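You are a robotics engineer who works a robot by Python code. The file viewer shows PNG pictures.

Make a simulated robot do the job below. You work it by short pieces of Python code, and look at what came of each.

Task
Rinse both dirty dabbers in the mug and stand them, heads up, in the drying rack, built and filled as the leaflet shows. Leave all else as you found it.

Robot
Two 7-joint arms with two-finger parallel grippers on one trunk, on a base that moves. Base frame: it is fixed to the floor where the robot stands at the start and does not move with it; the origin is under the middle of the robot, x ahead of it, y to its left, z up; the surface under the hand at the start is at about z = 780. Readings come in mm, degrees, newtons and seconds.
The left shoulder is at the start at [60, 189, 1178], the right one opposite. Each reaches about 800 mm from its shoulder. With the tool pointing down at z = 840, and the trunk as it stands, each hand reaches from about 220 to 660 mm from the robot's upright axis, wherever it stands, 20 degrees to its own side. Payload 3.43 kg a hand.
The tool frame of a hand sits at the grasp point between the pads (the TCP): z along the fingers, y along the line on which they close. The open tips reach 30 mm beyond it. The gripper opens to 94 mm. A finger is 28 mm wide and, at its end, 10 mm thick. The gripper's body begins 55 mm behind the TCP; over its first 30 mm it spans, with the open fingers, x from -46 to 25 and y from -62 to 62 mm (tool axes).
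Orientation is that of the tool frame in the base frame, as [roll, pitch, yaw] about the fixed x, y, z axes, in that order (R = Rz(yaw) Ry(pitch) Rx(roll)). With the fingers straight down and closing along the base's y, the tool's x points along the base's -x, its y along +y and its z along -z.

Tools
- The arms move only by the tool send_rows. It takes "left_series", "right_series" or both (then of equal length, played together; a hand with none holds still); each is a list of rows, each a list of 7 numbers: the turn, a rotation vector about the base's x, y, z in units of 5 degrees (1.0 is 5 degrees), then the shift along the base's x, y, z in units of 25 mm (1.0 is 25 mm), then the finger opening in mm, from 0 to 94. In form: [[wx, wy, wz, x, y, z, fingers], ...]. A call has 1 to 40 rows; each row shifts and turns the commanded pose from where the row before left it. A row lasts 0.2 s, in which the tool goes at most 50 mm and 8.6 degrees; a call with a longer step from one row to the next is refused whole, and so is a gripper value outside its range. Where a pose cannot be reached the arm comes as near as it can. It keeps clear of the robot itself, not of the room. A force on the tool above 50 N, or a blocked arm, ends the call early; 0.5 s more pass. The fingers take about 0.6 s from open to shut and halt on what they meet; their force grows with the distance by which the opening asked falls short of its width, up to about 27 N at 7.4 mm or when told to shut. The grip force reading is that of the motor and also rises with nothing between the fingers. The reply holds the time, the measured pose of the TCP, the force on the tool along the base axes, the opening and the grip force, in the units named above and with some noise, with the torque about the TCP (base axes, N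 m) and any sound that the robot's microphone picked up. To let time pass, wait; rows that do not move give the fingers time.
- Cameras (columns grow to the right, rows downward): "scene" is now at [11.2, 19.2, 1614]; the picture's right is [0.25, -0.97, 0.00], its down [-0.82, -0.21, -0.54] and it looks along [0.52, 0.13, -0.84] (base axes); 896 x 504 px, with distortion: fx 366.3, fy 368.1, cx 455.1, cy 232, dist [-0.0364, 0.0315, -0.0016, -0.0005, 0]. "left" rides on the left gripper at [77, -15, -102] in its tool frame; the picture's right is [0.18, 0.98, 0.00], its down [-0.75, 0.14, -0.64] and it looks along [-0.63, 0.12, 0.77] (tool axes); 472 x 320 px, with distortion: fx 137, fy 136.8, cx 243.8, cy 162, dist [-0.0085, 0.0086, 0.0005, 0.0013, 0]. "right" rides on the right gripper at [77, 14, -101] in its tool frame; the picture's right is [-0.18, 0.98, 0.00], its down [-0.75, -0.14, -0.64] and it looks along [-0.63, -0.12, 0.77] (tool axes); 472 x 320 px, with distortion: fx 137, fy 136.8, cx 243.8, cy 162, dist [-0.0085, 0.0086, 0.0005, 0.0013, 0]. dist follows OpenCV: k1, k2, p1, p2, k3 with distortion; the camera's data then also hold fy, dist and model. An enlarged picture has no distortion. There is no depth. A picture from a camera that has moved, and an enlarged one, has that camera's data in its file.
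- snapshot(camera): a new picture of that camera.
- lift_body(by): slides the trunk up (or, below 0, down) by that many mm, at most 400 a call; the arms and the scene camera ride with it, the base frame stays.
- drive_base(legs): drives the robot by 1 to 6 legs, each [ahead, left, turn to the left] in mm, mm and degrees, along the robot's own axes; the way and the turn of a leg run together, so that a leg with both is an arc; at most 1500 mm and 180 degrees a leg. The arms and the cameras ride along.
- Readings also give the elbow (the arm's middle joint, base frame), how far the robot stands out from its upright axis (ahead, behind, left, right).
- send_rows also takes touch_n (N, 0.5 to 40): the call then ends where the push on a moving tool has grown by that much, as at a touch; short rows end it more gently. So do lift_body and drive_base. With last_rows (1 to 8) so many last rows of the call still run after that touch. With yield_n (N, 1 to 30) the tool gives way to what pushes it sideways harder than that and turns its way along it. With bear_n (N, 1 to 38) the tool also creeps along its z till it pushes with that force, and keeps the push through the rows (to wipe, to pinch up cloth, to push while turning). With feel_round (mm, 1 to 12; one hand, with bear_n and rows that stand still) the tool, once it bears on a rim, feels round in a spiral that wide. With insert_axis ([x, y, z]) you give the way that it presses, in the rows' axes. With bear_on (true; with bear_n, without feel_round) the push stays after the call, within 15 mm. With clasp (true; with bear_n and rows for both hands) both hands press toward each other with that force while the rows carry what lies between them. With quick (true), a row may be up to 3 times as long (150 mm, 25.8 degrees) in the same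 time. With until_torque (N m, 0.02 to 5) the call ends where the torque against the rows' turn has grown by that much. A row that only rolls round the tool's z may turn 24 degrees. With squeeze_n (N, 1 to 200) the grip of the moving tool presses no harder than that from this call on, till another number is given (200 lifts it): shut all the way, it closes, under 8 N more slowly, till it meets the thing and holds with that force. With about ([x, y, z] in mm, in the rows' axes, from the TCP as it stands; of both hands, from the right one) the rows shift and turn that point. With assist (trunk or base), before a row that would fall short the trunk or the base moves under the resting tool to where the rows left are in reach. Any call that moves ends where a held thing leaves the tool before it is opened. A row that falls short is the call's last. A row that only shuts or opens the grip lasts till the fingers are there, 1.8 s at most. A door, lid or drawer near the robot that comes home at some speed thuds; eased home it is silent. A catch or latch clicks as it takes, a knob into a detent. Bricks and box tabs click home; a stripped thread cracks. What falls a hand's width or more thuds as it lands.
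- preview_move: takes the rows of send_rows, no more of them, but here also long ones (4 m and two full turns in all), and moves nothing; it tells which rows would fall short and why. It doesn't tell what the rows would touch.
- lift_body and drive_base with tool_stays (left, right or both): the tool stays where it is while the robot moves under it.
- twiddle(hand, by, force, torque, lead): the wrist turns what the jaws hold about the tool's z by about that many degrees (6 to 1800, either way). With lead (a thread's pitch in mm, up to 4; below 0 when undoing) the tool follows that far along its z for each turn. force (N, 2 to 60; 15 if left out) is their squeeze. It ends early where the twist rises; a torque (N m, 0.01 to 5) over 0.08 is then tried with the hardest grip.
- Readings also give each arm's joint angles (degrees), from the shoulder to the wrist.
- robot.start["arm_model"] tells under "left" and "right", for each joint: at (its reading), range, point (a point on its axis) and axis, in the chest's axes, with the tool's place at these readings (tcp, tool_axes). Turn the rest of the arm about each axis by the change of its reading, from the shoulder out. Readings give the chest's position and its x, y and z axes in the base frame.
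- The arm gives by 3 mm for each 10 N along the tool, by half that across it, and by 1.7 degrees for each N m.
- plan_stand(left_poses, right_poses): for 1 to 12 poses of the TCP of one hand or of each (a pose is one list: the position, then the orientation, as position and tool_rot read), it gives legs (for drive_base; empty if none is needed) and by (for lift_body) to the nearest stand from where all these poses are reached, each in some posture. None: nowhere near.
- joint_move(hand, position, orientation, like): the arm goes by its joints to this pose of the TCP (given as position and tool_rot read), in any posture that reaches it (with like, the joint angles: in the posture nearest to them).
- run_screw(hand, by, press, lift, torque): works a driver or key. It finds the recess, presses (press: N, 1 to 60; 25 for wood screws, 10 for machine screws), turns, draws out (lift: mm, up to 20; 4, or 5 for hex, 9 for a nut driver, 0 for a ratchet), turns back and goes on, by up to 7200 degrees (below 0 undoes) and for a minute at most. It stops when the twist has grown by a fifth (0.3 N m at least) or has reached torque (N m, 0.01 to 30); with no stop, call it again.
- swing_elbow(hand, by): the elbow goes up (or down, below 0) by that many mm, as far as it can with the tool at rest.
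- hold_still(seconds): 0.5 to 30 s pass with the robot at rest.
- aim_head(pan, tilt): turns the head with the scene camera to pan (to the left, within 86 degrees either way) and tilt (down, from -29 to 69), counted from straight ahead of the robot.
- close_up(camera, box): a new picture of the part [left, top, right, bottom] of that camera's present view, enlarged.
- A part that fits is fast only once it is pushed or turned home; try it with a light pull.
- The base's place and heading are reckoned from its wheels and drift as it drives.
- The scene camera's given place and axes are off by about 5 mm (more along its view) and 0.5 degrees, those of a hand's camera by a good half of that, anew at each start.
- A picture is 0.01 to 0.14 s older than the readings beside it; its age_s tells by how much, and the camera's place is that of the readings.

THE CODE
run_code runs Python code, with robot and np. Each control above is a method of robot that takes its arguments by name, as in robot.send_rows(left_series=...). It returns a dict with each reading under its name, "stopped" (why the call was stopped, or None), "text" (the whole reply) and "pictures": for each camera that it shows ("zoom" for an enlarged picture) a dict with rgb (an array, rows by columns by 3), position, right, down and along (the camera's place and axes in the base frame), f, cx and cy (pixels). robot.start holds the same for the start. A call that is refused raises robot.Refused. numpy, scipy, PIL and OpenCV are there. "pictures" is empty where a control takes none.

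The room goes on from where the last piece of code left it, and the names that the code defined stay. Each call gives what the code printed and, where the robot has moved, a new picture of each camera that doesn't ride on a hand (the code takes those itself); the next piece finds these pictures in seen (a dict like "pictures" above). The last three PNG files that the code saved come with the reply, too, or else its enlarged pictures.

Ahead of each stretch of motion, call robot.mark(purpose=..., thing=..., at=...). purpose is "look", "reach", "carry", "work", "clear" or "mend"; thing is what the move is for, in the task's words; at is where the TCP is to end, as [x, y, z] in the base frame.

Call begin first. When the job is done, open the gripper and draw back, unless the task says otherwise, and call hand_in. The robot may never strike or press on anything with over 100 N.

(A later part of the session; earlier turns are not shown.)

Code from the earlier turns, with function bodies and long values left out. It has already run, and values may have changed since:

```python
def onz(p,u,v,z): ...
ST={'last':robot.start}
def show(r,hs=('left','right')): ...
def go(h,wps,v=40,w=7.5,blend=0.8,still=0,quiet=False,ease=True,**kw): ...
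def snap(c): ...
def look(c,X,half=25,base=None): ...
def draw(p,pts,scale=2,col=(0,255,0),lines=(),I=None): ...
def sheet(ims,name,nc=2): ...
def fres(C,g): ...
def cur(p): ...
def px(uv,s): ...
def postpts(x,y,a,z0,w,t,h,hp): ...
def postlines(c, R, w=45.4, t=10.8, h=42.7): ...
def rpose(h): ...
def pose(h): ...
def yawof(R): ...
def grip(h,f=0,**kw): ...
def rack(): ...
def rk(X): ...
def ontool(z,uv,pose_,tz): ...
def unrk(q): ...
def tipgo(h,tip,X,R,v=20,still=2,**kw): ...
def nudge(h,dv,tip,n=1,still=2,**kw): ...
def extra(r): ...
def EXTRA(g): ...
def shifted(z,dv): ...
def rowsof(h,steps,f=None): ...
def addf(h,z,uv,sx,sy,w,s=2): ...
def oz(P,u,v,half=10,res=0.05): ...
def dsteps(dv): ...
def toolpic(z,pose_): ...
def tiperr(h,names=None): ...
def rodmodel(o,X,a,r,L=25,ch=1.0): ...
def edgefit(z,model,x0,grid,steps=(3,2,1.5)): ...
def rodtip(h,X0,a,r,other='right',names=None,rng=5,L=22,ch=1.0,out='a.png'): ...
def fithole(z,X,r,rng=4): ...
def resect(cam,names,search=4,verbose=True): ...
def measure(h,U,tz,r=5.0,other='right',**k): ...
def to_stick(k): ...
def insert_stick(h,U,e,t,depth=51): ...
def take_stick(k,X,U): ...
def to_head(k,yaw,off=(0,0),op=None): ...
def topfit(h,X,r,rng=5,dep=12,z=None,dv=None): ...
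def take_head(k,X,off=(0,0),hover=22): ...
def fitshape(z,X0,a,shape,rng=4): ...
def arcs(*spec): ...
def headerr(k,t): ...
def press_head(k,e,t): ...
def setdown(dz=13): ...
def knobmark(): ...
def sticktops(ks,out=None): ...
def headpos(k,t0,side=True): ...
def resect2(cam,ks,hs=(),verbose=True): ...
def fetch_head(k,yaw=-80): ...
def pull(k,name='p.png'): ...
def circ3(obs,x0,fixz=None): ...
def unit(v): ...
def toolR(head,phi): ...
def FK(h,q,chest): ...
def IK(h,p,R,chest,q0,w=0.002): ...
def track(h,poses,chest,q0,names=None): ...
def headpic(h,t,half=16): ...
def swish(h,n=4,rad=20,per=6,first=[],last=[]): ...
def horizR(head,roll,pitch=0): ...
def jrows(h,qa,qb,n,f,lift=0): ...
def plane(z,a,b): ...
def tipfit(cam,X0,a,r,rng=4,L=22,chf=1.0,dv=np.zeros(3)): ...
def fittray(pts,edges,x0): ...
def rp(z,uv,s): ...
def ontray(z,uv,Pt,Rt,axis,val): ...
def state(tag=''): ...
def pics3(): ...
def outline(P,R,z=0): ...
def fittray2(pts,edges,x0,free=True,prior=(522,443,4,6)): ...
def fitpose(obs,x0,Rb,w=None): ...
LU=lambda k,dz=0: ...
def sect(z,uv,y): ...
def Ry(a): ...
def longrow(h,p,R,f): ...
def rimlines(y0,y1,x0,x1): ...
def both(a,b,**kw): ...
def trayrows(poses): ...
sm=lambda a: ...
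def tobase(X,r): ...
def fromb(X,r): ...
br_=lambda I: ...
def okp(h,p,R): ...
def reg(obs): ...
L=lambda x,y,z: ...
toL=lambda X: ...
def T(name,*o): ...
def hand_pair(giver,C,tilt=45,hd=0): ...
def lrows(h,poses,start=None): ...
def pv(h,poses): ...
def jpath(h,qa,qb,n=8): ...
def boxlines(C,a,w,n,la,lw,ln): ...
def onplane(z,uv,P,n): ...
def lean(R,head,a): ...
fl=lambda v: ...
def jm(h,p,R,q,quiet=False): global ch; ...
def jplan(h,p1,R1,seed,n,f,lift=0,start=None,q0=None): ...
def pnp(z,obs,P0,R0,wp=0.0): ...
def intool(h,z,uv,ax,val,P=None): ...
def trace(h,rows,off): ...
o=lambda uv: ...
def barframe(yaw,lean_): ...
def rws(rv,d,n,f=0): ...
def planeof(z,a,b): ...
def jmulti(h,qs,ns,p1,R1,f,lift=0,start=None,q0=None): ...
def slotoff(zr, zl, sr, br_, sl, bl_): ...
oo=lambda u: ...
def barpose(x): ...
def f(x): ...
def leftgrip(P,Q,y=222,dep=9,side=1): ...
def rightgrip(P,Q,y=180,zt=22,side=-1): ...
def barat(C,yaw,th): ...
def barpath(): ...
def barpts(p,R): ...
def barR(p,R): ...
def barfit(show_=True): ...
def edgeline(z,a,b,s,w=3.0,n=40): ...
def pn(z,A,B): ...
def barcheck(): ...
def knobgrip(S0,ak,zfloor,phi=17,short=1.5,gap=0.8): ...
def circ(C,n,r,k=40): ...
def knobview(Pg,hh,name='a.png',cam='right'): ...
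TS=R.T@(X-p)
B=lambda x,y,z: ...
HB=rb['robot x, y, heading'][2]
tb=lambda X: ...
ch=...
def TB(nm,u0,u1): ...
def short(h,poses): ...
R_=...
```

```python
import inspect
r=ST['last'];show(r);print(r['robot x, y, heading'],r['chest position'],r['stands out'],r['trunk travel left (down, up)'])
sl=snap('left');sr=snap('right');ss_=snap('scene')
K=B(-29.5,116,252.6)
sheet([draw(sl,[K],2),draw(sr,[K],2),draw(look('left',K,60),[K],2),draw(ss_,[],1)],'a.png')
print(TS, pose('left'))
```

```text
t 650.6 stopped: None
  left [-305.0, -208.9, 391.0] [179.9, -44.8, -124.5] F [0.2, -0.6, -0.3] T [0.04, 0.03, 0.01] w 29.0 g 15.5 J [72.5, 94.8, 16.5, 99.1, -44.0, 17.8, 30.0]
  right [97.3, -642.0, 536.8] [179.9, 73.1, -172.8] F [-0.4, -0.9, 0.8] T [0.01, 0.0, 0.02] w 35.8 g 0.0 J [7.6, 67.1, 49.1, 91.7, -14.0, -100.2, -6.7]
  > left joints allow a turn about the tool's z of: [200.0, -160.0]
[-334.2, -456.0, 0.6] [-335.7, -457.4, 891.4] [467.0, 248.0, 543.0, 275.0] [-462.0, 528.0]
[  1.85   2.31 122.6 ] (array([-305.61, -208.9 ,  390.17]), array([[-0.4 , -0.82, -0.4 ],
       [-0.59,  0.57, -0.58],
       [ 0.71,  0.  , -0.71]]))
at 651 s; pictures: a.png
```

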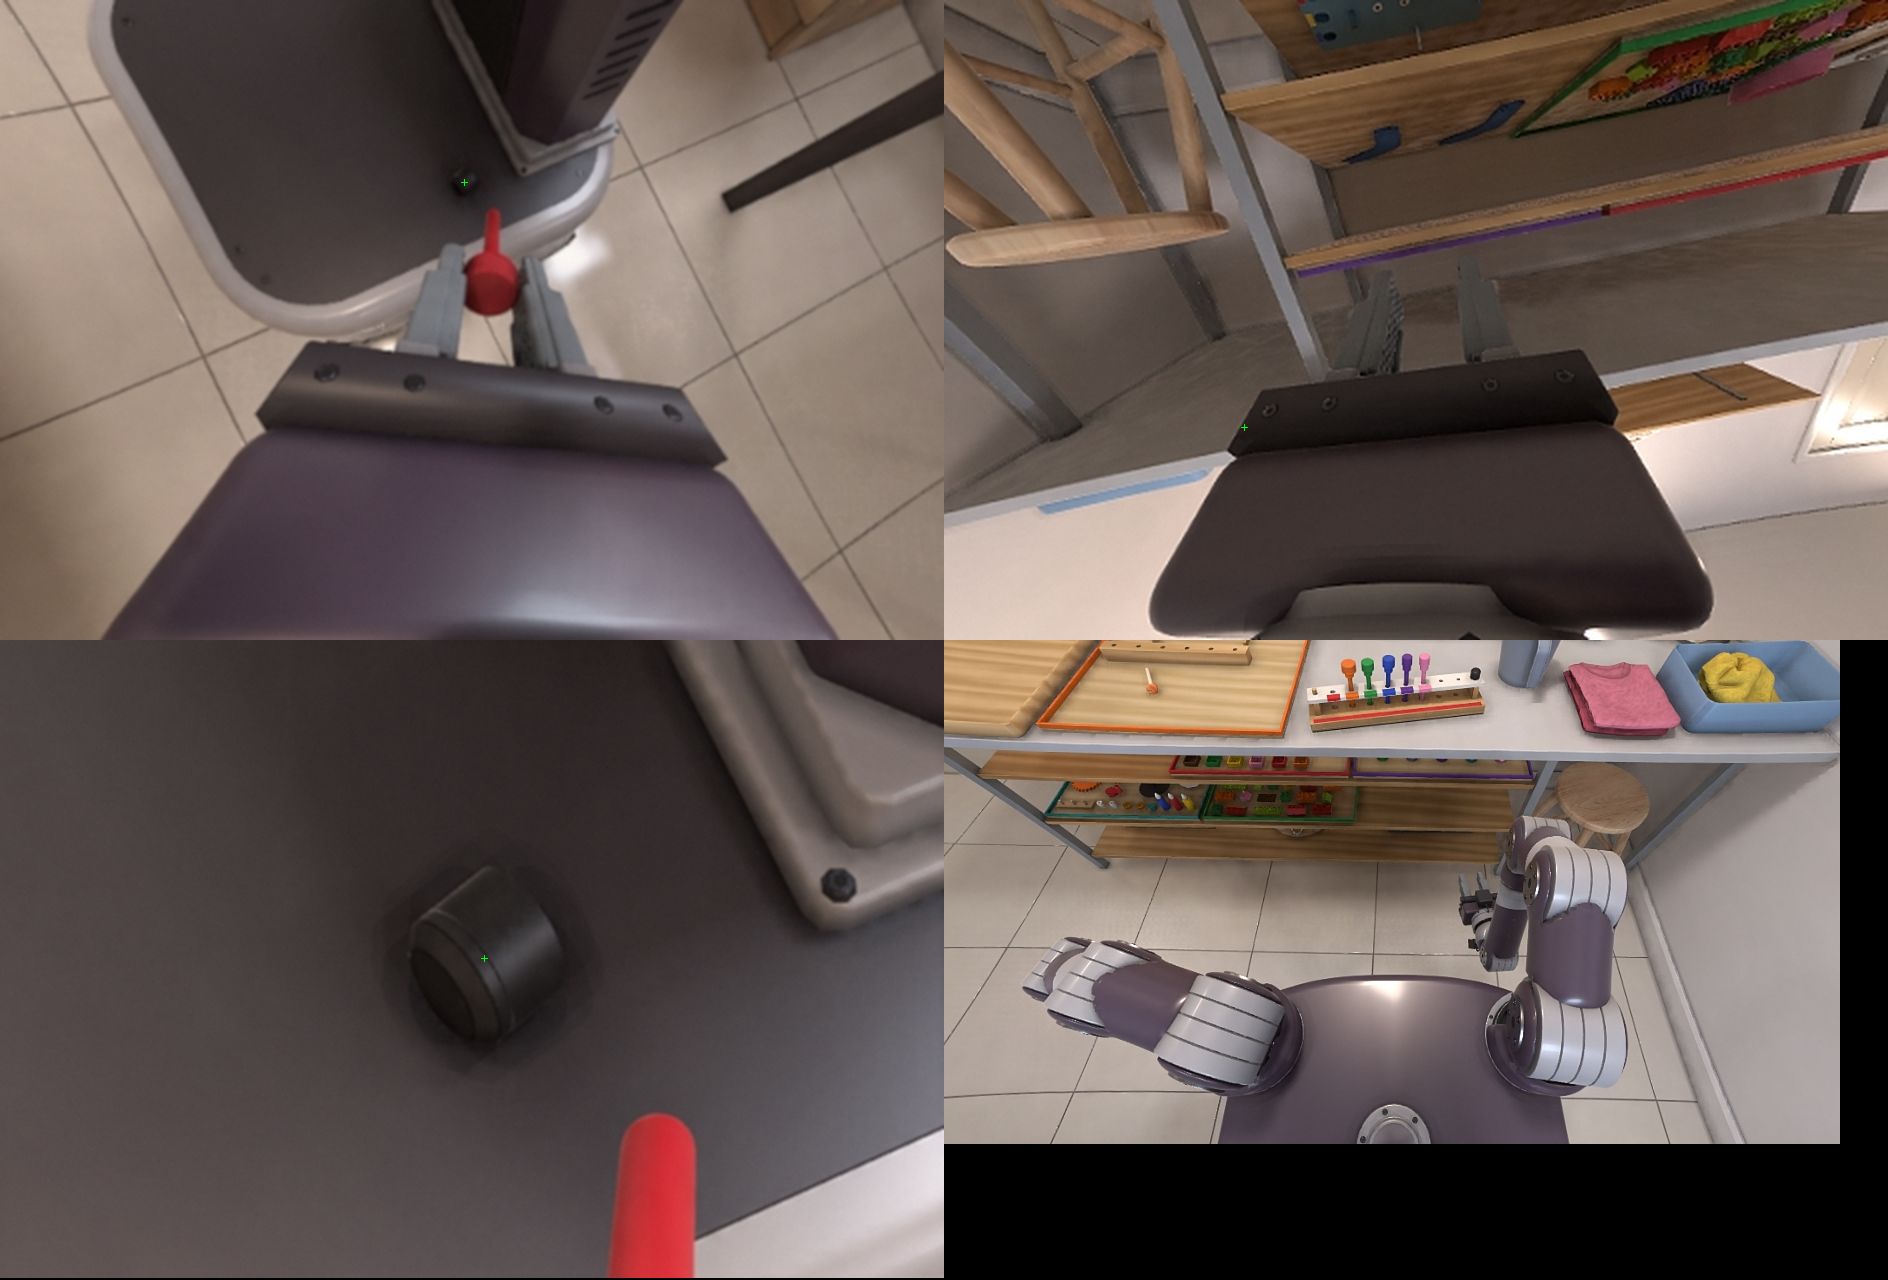

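```python
Rk=toolR(-120+HB,50)
tcp=lambda x,y,z,R=Rk:B(x,y,z)-R@TS
print(short('left',[(tcp(-38,142,250),Rk),(tcp(-20,93,250),Rk),(tcp(0,40,250),Rk),(tcp(35,-55,250),Rk)]))
robot.mark(purpose='mend',thing='left knob (roll it into reach with the red stick)',at=fl(tcp(-38,141,250)))
r=go('left',[(tcp(-38,143,268),Rk),(tcp(-38,141,250),Rk)],v=14,w=3,touch_n=4)
z=look('left',K,50);p,R=pose('left');print(tb(p+R@TS))
sheet([draw(snap('left'),[K],2),draw(z,[K,p+R@TS],2)],'a.png')
```

```text
ok
t 654.4 stopped: None
  left [-323.4, -234.2, 331.0] [179.8, -50.2, -119.4] F [0.2, -0.3, -0.5] T [-0.02, -0.02, -0.03] w 29.0 g 15.7 J [78.9, 111.4, 10.9, 84.0, -34.5, 26.3, 19.3]
  > left joints allow a turn about the tool's z of: [190.0, -160.0]
[-38.22 141.36 251.3 ]
at 654 s; pictures: scene, a.png
```

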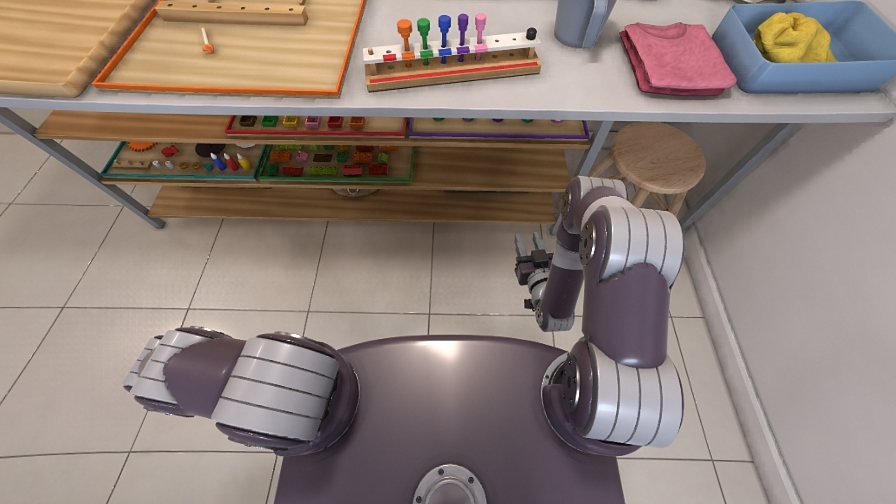

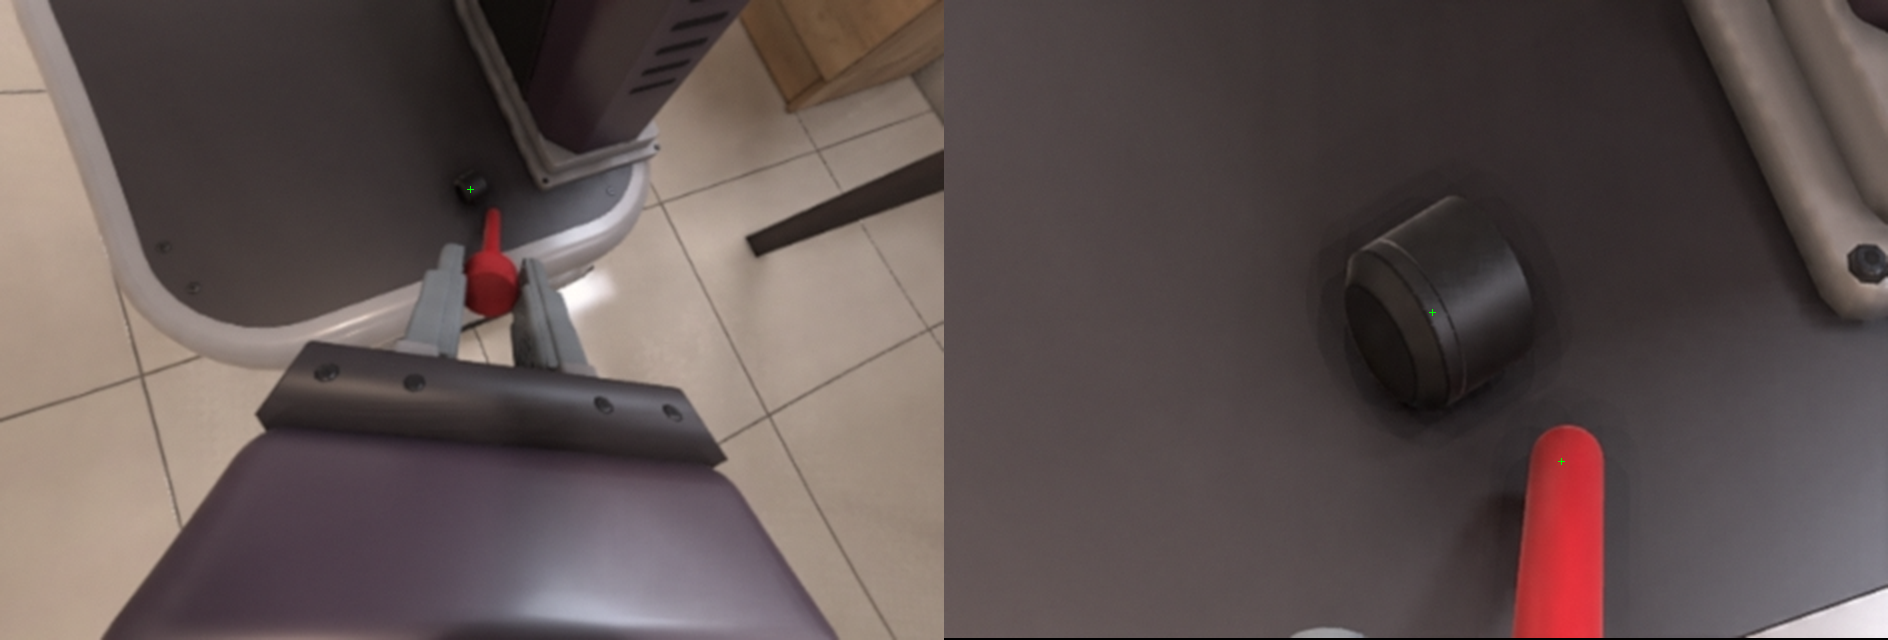

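```python
print(tb(onz(z,*px((496,302),2),252.6)), tb(onz(z,*px((444,345),2),252.6)))
r=go('left',[(tcp(-22,99,249.5),Rk)],v=3,w=3,touch_n=3)
p,R=pose('left');tp=p+R@TS;print(tb(tp))
z=look('left',tp+[8,-20,0],60)
sheet([draw(snap('left'),[],2),draw(z,[tp],2)],'a.png')
```

```text
[-31.15 114.85 252.6 ] [-21.86 118.7  252.6 ]
t 658.0 stopped: None
  left [-308.9, -275.2, 326.6] [-179.6, -49.9, -119.6] F [-0.1, 0.2, 0.2] T [-0.03, 0.01, 0.05] w 29.0 g 15.9 J [70.3, 113.4, 12.7, 86.2, -23.7, 18.7, 15.9]
  > left joints allow a turn about the tool's z of: [190.0, -160.0]
[-21.3   97.66 250.32]
at 658 s; pictures: scene, a.png
```

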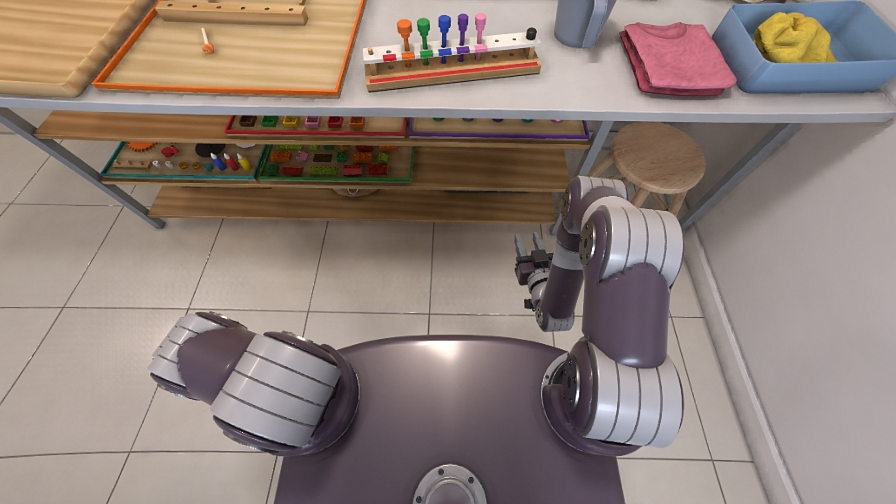

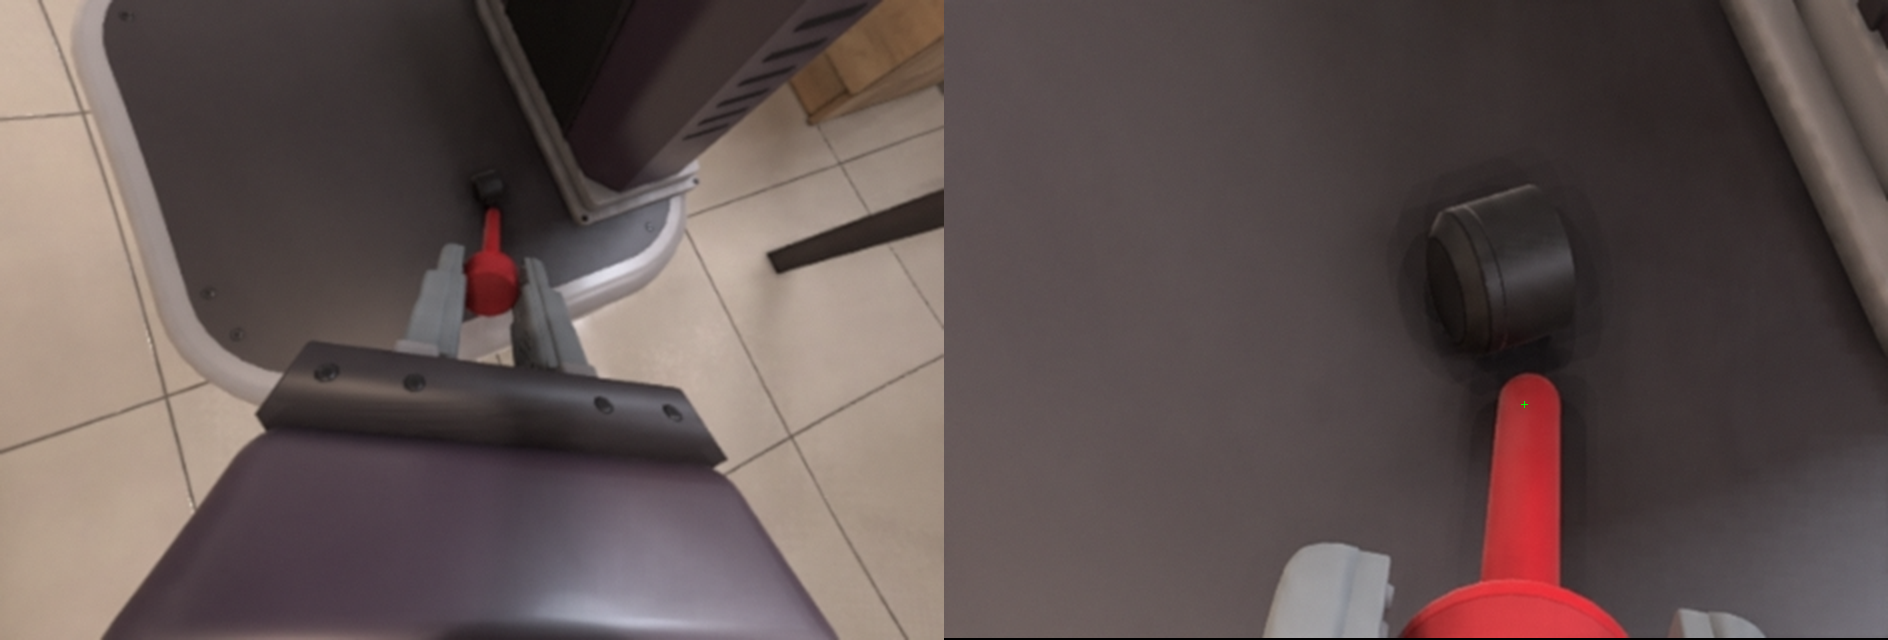

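```python
def kmodel(C,hd):
    a=np.array([np.cos(np.radians(hd+HB)),np.sin(np.radians(hd+HB)),0])
    return [circ(C+a*9.25,a,7.9),circ(C+a*5.85,a,10.8),circ(C-a*9.25,a,10.8)]
Kc=onz(z,*px((1503-944,268),2),252.6);print(tb(Kc))
Kt=onz(z,*px((1447-944,290),2),252.6);print(tb(Kt))
e1=onz(z,*px((1466-944,203),2),260);e2=onz(z,*px((1535-944,184),2),260);d=tb(e1)-tb(e2);print(np.degrees(np.arctan2(d[1],d[0])))
sheet([draw(z,[],2,lines=kmodel(Kc,h)) for h in (0,5,10,15)],'a.png')
```

```text
[-26.45  75.15 252.6 ]
[-16.02  76.12 252.6 ]
-0.08095085449679273
at 658 s; pictures: a.png
```

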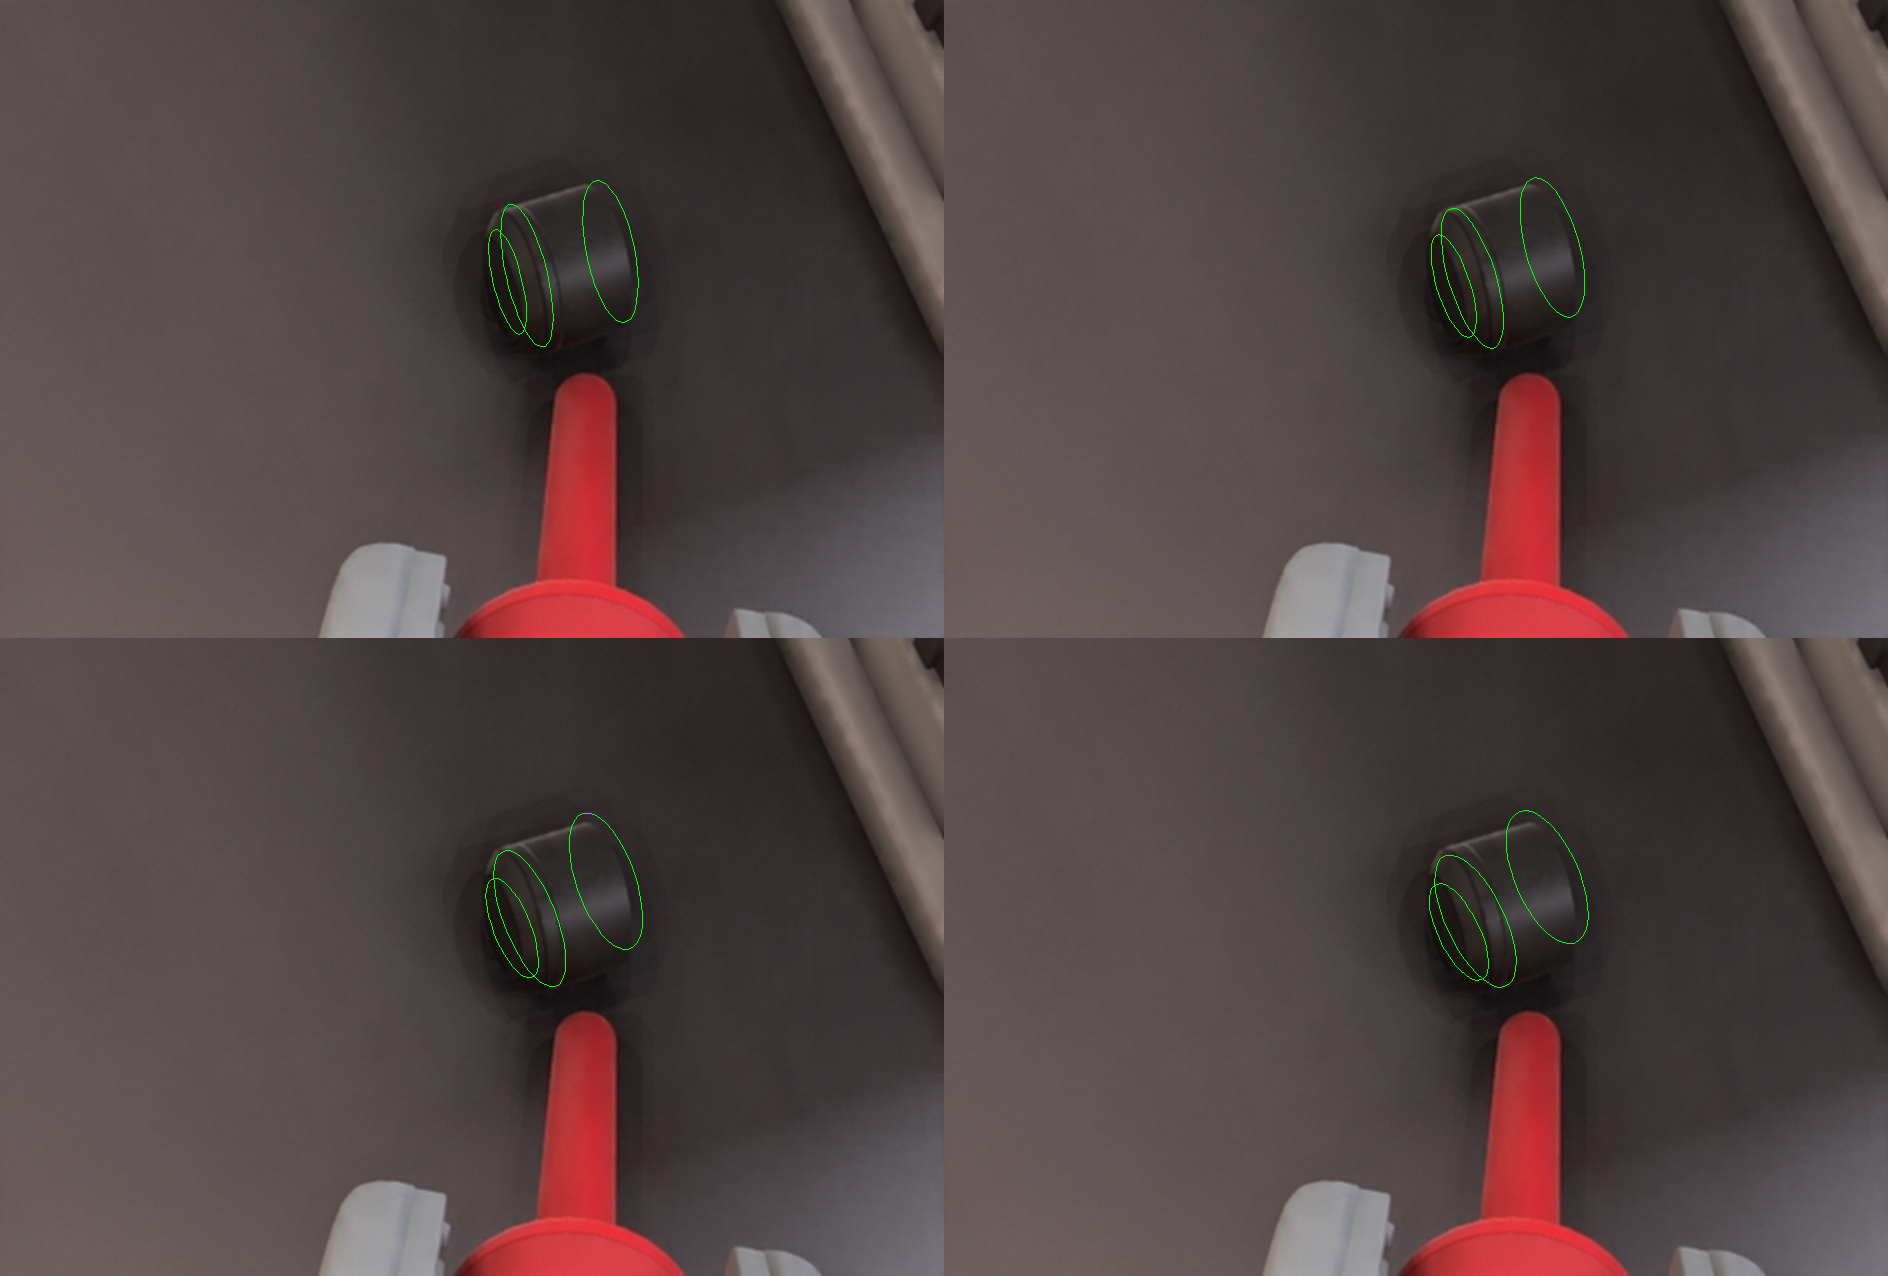

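```python
def pinchpose(x,y,hd,ph,zc=251.5,ahead=5):
    R=toolR(hd+HB,ph);u=np.array([np.cos(np.radians(hd+HB)),np.sin(np.radians(hd+HB)),0])
    c=B(x,y,zc)+u*0
    return c-R@np.array([-14,0,30.]),R
for (x,y) in [(-26,-115),(0,-115),(20,-100),(40,-90)]:
    for hd,ph in [(90,45),(90,30),(105,45),(120,45)]:
        p_,R_=pinchpose(x,y,hd,ph)
        print(x,y,hd,ph,short('right',[(p_+np.array([0,-60,80]),R_),(p_,R_)])[:230])
```

```text
-26 -115 90 45 row 2 (row 2: joint 1 at its end ; short by 30.0 mm and 0.0 degrees; no clear posture reaches the last pose from here; it does with the base 0.0 mm ahead and 100.0 to the left; it does with the tool turned by [11.0, 8.0, 7.0] degr
-26 -115 90 30 row 1, 2 (row 1: joint 1 at its end ; short by 33.0 mm and 8.0 degrees; the last pose is in reach with the trunk moved by -100.0 mm; )
-26 -115 105 45 ok
-26 -115 120 45 ok
0 -115 90 45 ok
0 -115 90 30 row 2 (row 2: joint 1 at its end ; short by 72.0 mm and 0.0 degrees; no clear posture reaches the last pose from here; it does with the base 0.0 mm ahead and 100.0 to the left; it does with the tool turned by [11.0, 9.0, 5.0] degr
0 -115 105 45 ok
0 -115 120 45 ok
20 -100 90 45 ok
20 -100 90 30 row 2 (row 2: joint 1 at its end ; short by 59.0 mm and 0.0 degrees; the last pose is in reach with the trunk moved by -50.0 mm; )
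20 -100 105 45 ok
20 -100 120 45 ok
40 -90 90 45 ok
40 -90 90 30 row 2 (row 2: joint 1 at its end ; short by 30.0 mm and 0.0 degrees; the last pose is in reach with the trunk moved by -50.0 mm; )
40 -90 105 45 ok
40 -90 120 45 row 2 (row 2: the arm would meet the robot's body; short by 69.0 mm and 0.0 degrees; another posture of the arm reaches the last pose; )
at 658 s; pictures: scene
```

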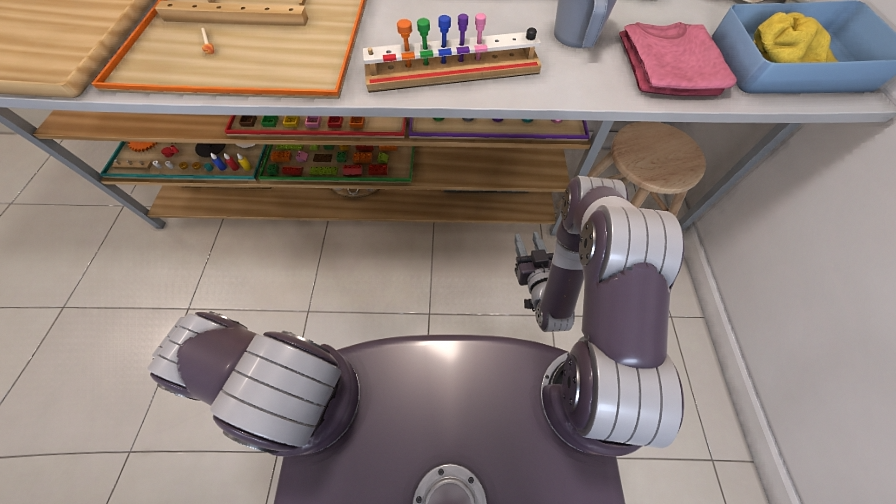

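```python
robot.mark(purpose='mend',thing='left knob (roll it into reach with the red stick)',at=fl(tcp(-25,42,249.5)))
r=go('left',[(tcp(-30,93,249.5),Rk),(tcp(-25,42,249.5),Rk)],v=4,w=3,touch_n=3,blend=0.3)
p,R=pose('left');tp=p+R@TS;print(tb(tp))
z=look('left',tp+[4,-25,0],60)
sheet([draw(snap('left'),[],2),draw(z,[tp],2)],'a.png')
```

```text
t 662.0 stopped: None
  left [-310.3, -330.8, 325.9] [-179.8, -50.0, -119.5] F [-0.5, 0.2, -0.9] T [-0.01, 0.01, -0.01] w 29.0 g 15.7 J [59.1, 117.8, 13.5, 89.5, 6.0, 9.3, -5.3]
  > left joints allow a turn about the tool's z of: [160.0, -180.0]
[-25.22  42.64 248.67]
at 662 s; pictures: scene, a.png
```

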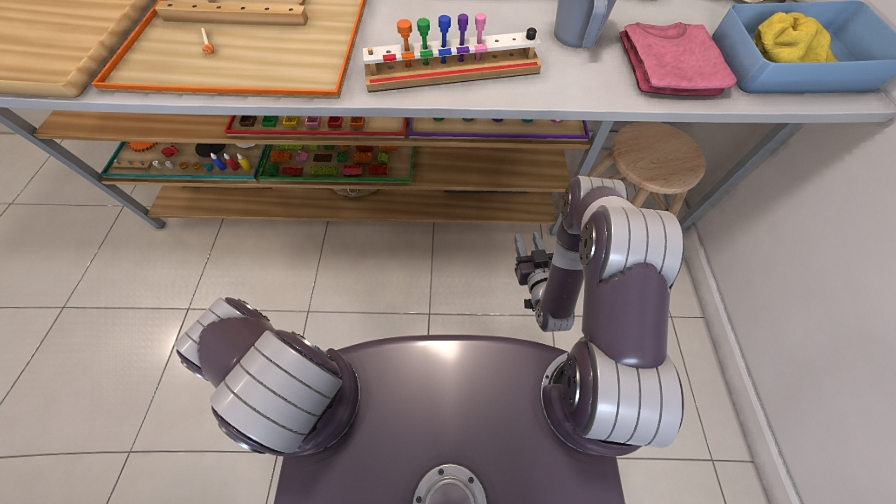

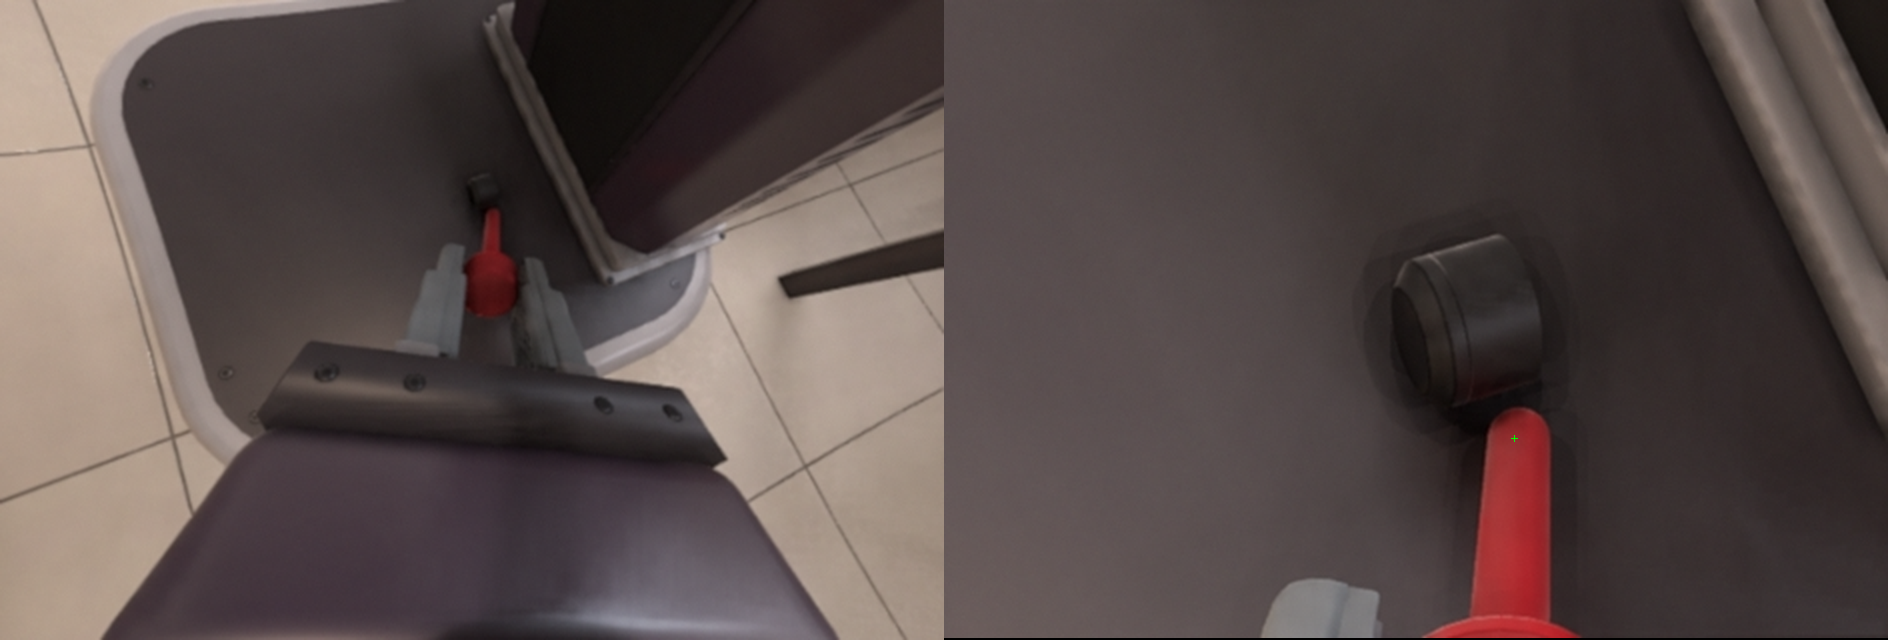

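```python
Kc=tb(onz(z,*px((1467-944,320),2),252.6));print(Kc)
x0=Kc[0]-5.5
W=[(tcp(x0,Kc[1]+17,249.5),Rk),(tcp(x0+3,-30,249.5),Rk)]
s=short('left',W);print(s)
if s=='ok':
    robot.mark(purpose='mend',thing='left knob (roll it into reach with the red stick)',at=fl(W[-1][0]))
    r=go('left',W,v=4,w=3,touch_n=3,blend=0.3)
    p,R=pose('left');tp=p+R@TS;print(tb(tp))
    z=look('left',tp+[4,-25,0],60)
    sheet([draw(snap('left'),[],2),draw(z,[tp],2)],'a.png')
```

```text
[-24.37  23.11 252.6 ]
ok
t 666.8 stopped: None
  left [-312.6, -405.9, 326.7] [180.0, -50.0, -119.4] F [0.7, 0.1, 0.0] T [-0.04, -0.02, 0.01] w 29.0 g 16.4 J [-0.8, 103.0, 54.7, 60.8, 99.4, 42.9, -53.4]
  > left joints allow a turn about the tool's z of: [100.0, -170.0]
[-28.17 -32.64 248.41]
at 667 s; pictures: scene, a.png
```

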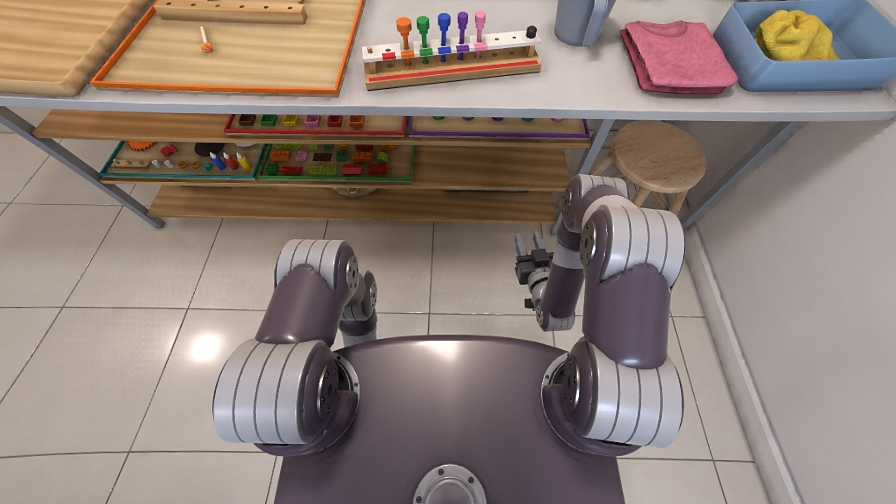

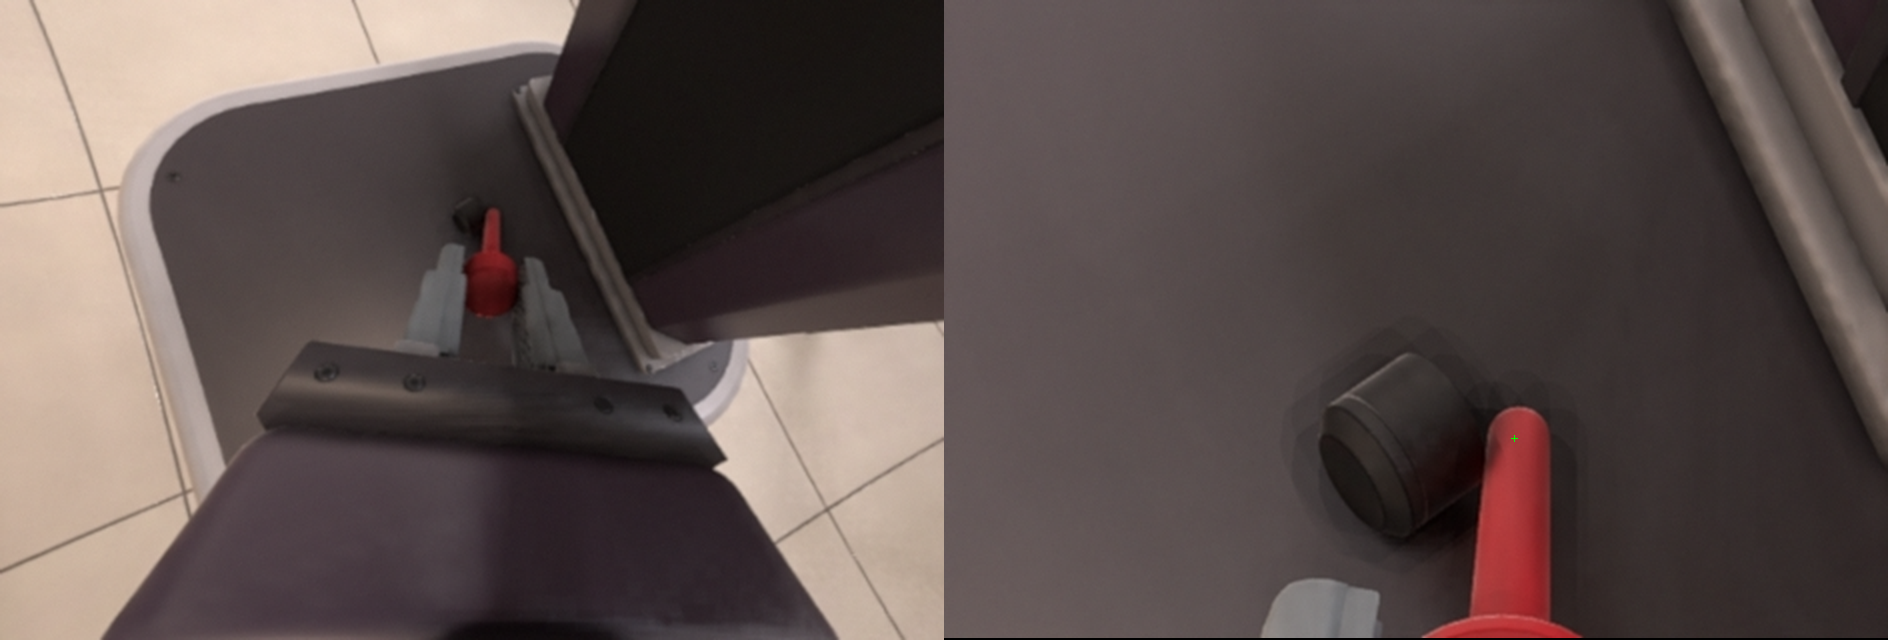

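```python
KcB=onz(z,*px((1402-944,442),2),252.6);Kc=tb(KcB);print(Kc)
sheet([draw(z,[],2,lines=kmodel(KcB,h)) for h in (20,25,30,35)],'a.png')
```

```text
[ -9.19 -35.51 252.6 ]
at 667 s; pictures: a.png
```

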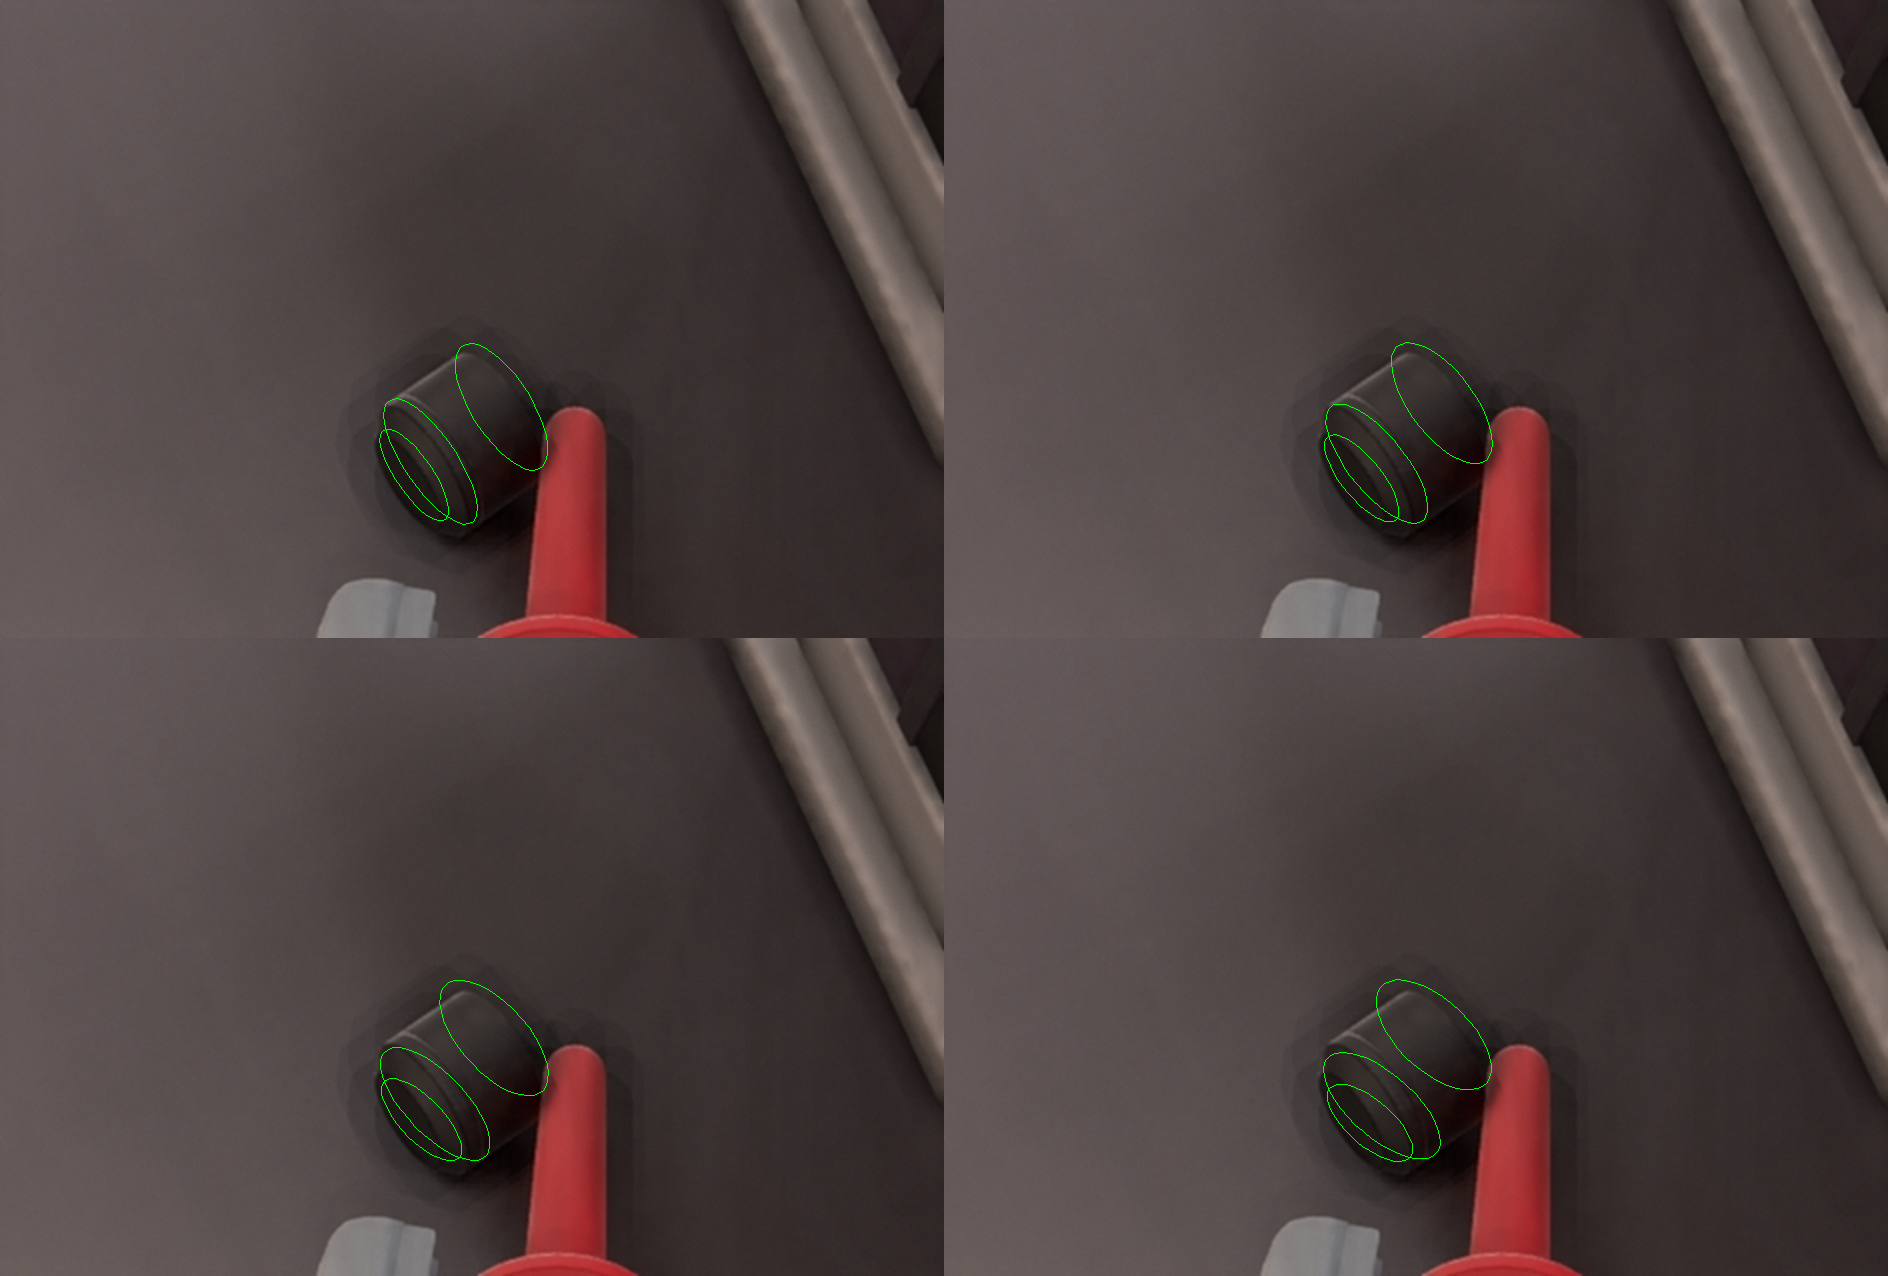

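```python
a=np.array([np.cos(np.radians(19)),np.sin(np.radians(19))]);u=np.array([a[1],-a[0]]);c=np.array([-8.3,-34.5])-1.2*a
s0=c-u*21;s1=c+u*44
W=[(tcp(-27,-18,250),Rk),(tcp(*s0,249.5),Rk),(tcp(*s1,249.5),Rk)]
s=short('left',W);print(s0,s1,s)
if s=='ok':
    robot.mark(purpose='mend',thing='left knob (roll it into reach with the red stick)',at=fl(W[-1][0]))
    r=go('left',W,v=4,w=3,touch_n=3,blend=0.3)
    p,R=pose('left');tp=p+R@TS;print(tb(tp))
    z=look('left',tp+[4,-25,0],60)
    sheet([draw(snap('left'),[],2),draw(z,[tp],2)],'a.png')
```

```text
[-16.27 -15.03] [  4.89 -76.49] row 3 (row 3: the arm would meet the robot's body; short by 4.0 mm and 0.0 degrees; the last pose is in reach with the trunk moved by -50.0 mm; )
at 667 s; pictures: scene
```

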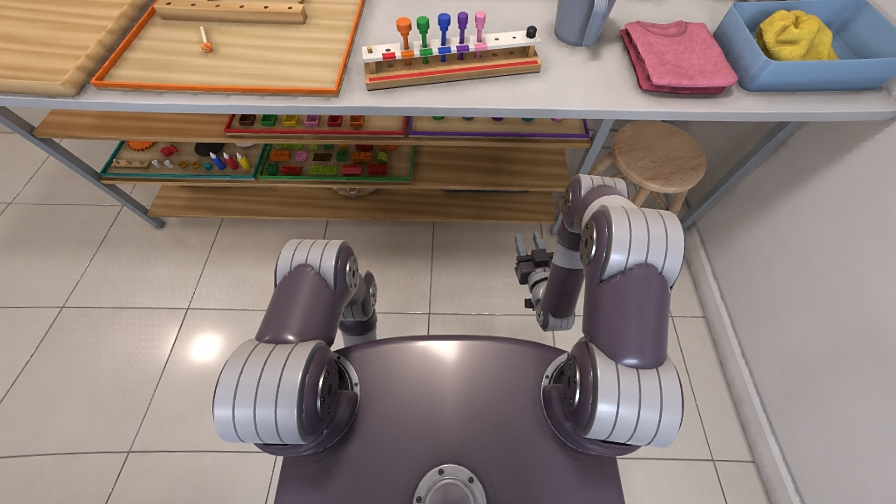

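```python
s1=c+u*37
W=[(tcp(-27,-18,250),Rk),(tcp(*s0,249.5),Rk),(tcp(*s1,249.5),Rk)]
s=short('left',W);print(s0,s1,s)
if s=='ok':
    robot.mark(purpose='mend',thing='left knob (roll it into reach with the red stick)',at=fl(W[-1][0]))
    r=go('left',W,v=4.6,w=3,touch_n=3,blend=0.3)
    p,R=pose('left');tp=p+R@TS;print(tb(tp))
    z=look('left',tp+[4,-25,0],60)
    sheet([draw(snap('left'),[],2),draw(z,[tp],2)],'a.png')
```

```text
[-16.27 -15.03] [  2.61 -69.87] ok
t 671.3 stopped: None
  left [-280.8, -443.6, 326.7] [179.9, -50.0, -119.4] F [-0.7, -0.2, -0.2] T [0.0, -0.04, 0.0] w 29.0 g 16.1 J [-27.4, 98.4, 57.6, 54.4, 111.2, 55.2, -38.1]
  > left joints allow a turn about the tool's z of: [20.0, -210.0]
[  2.2  -69.36 248.82]
at 671 s; pictures: scene, a.png
```

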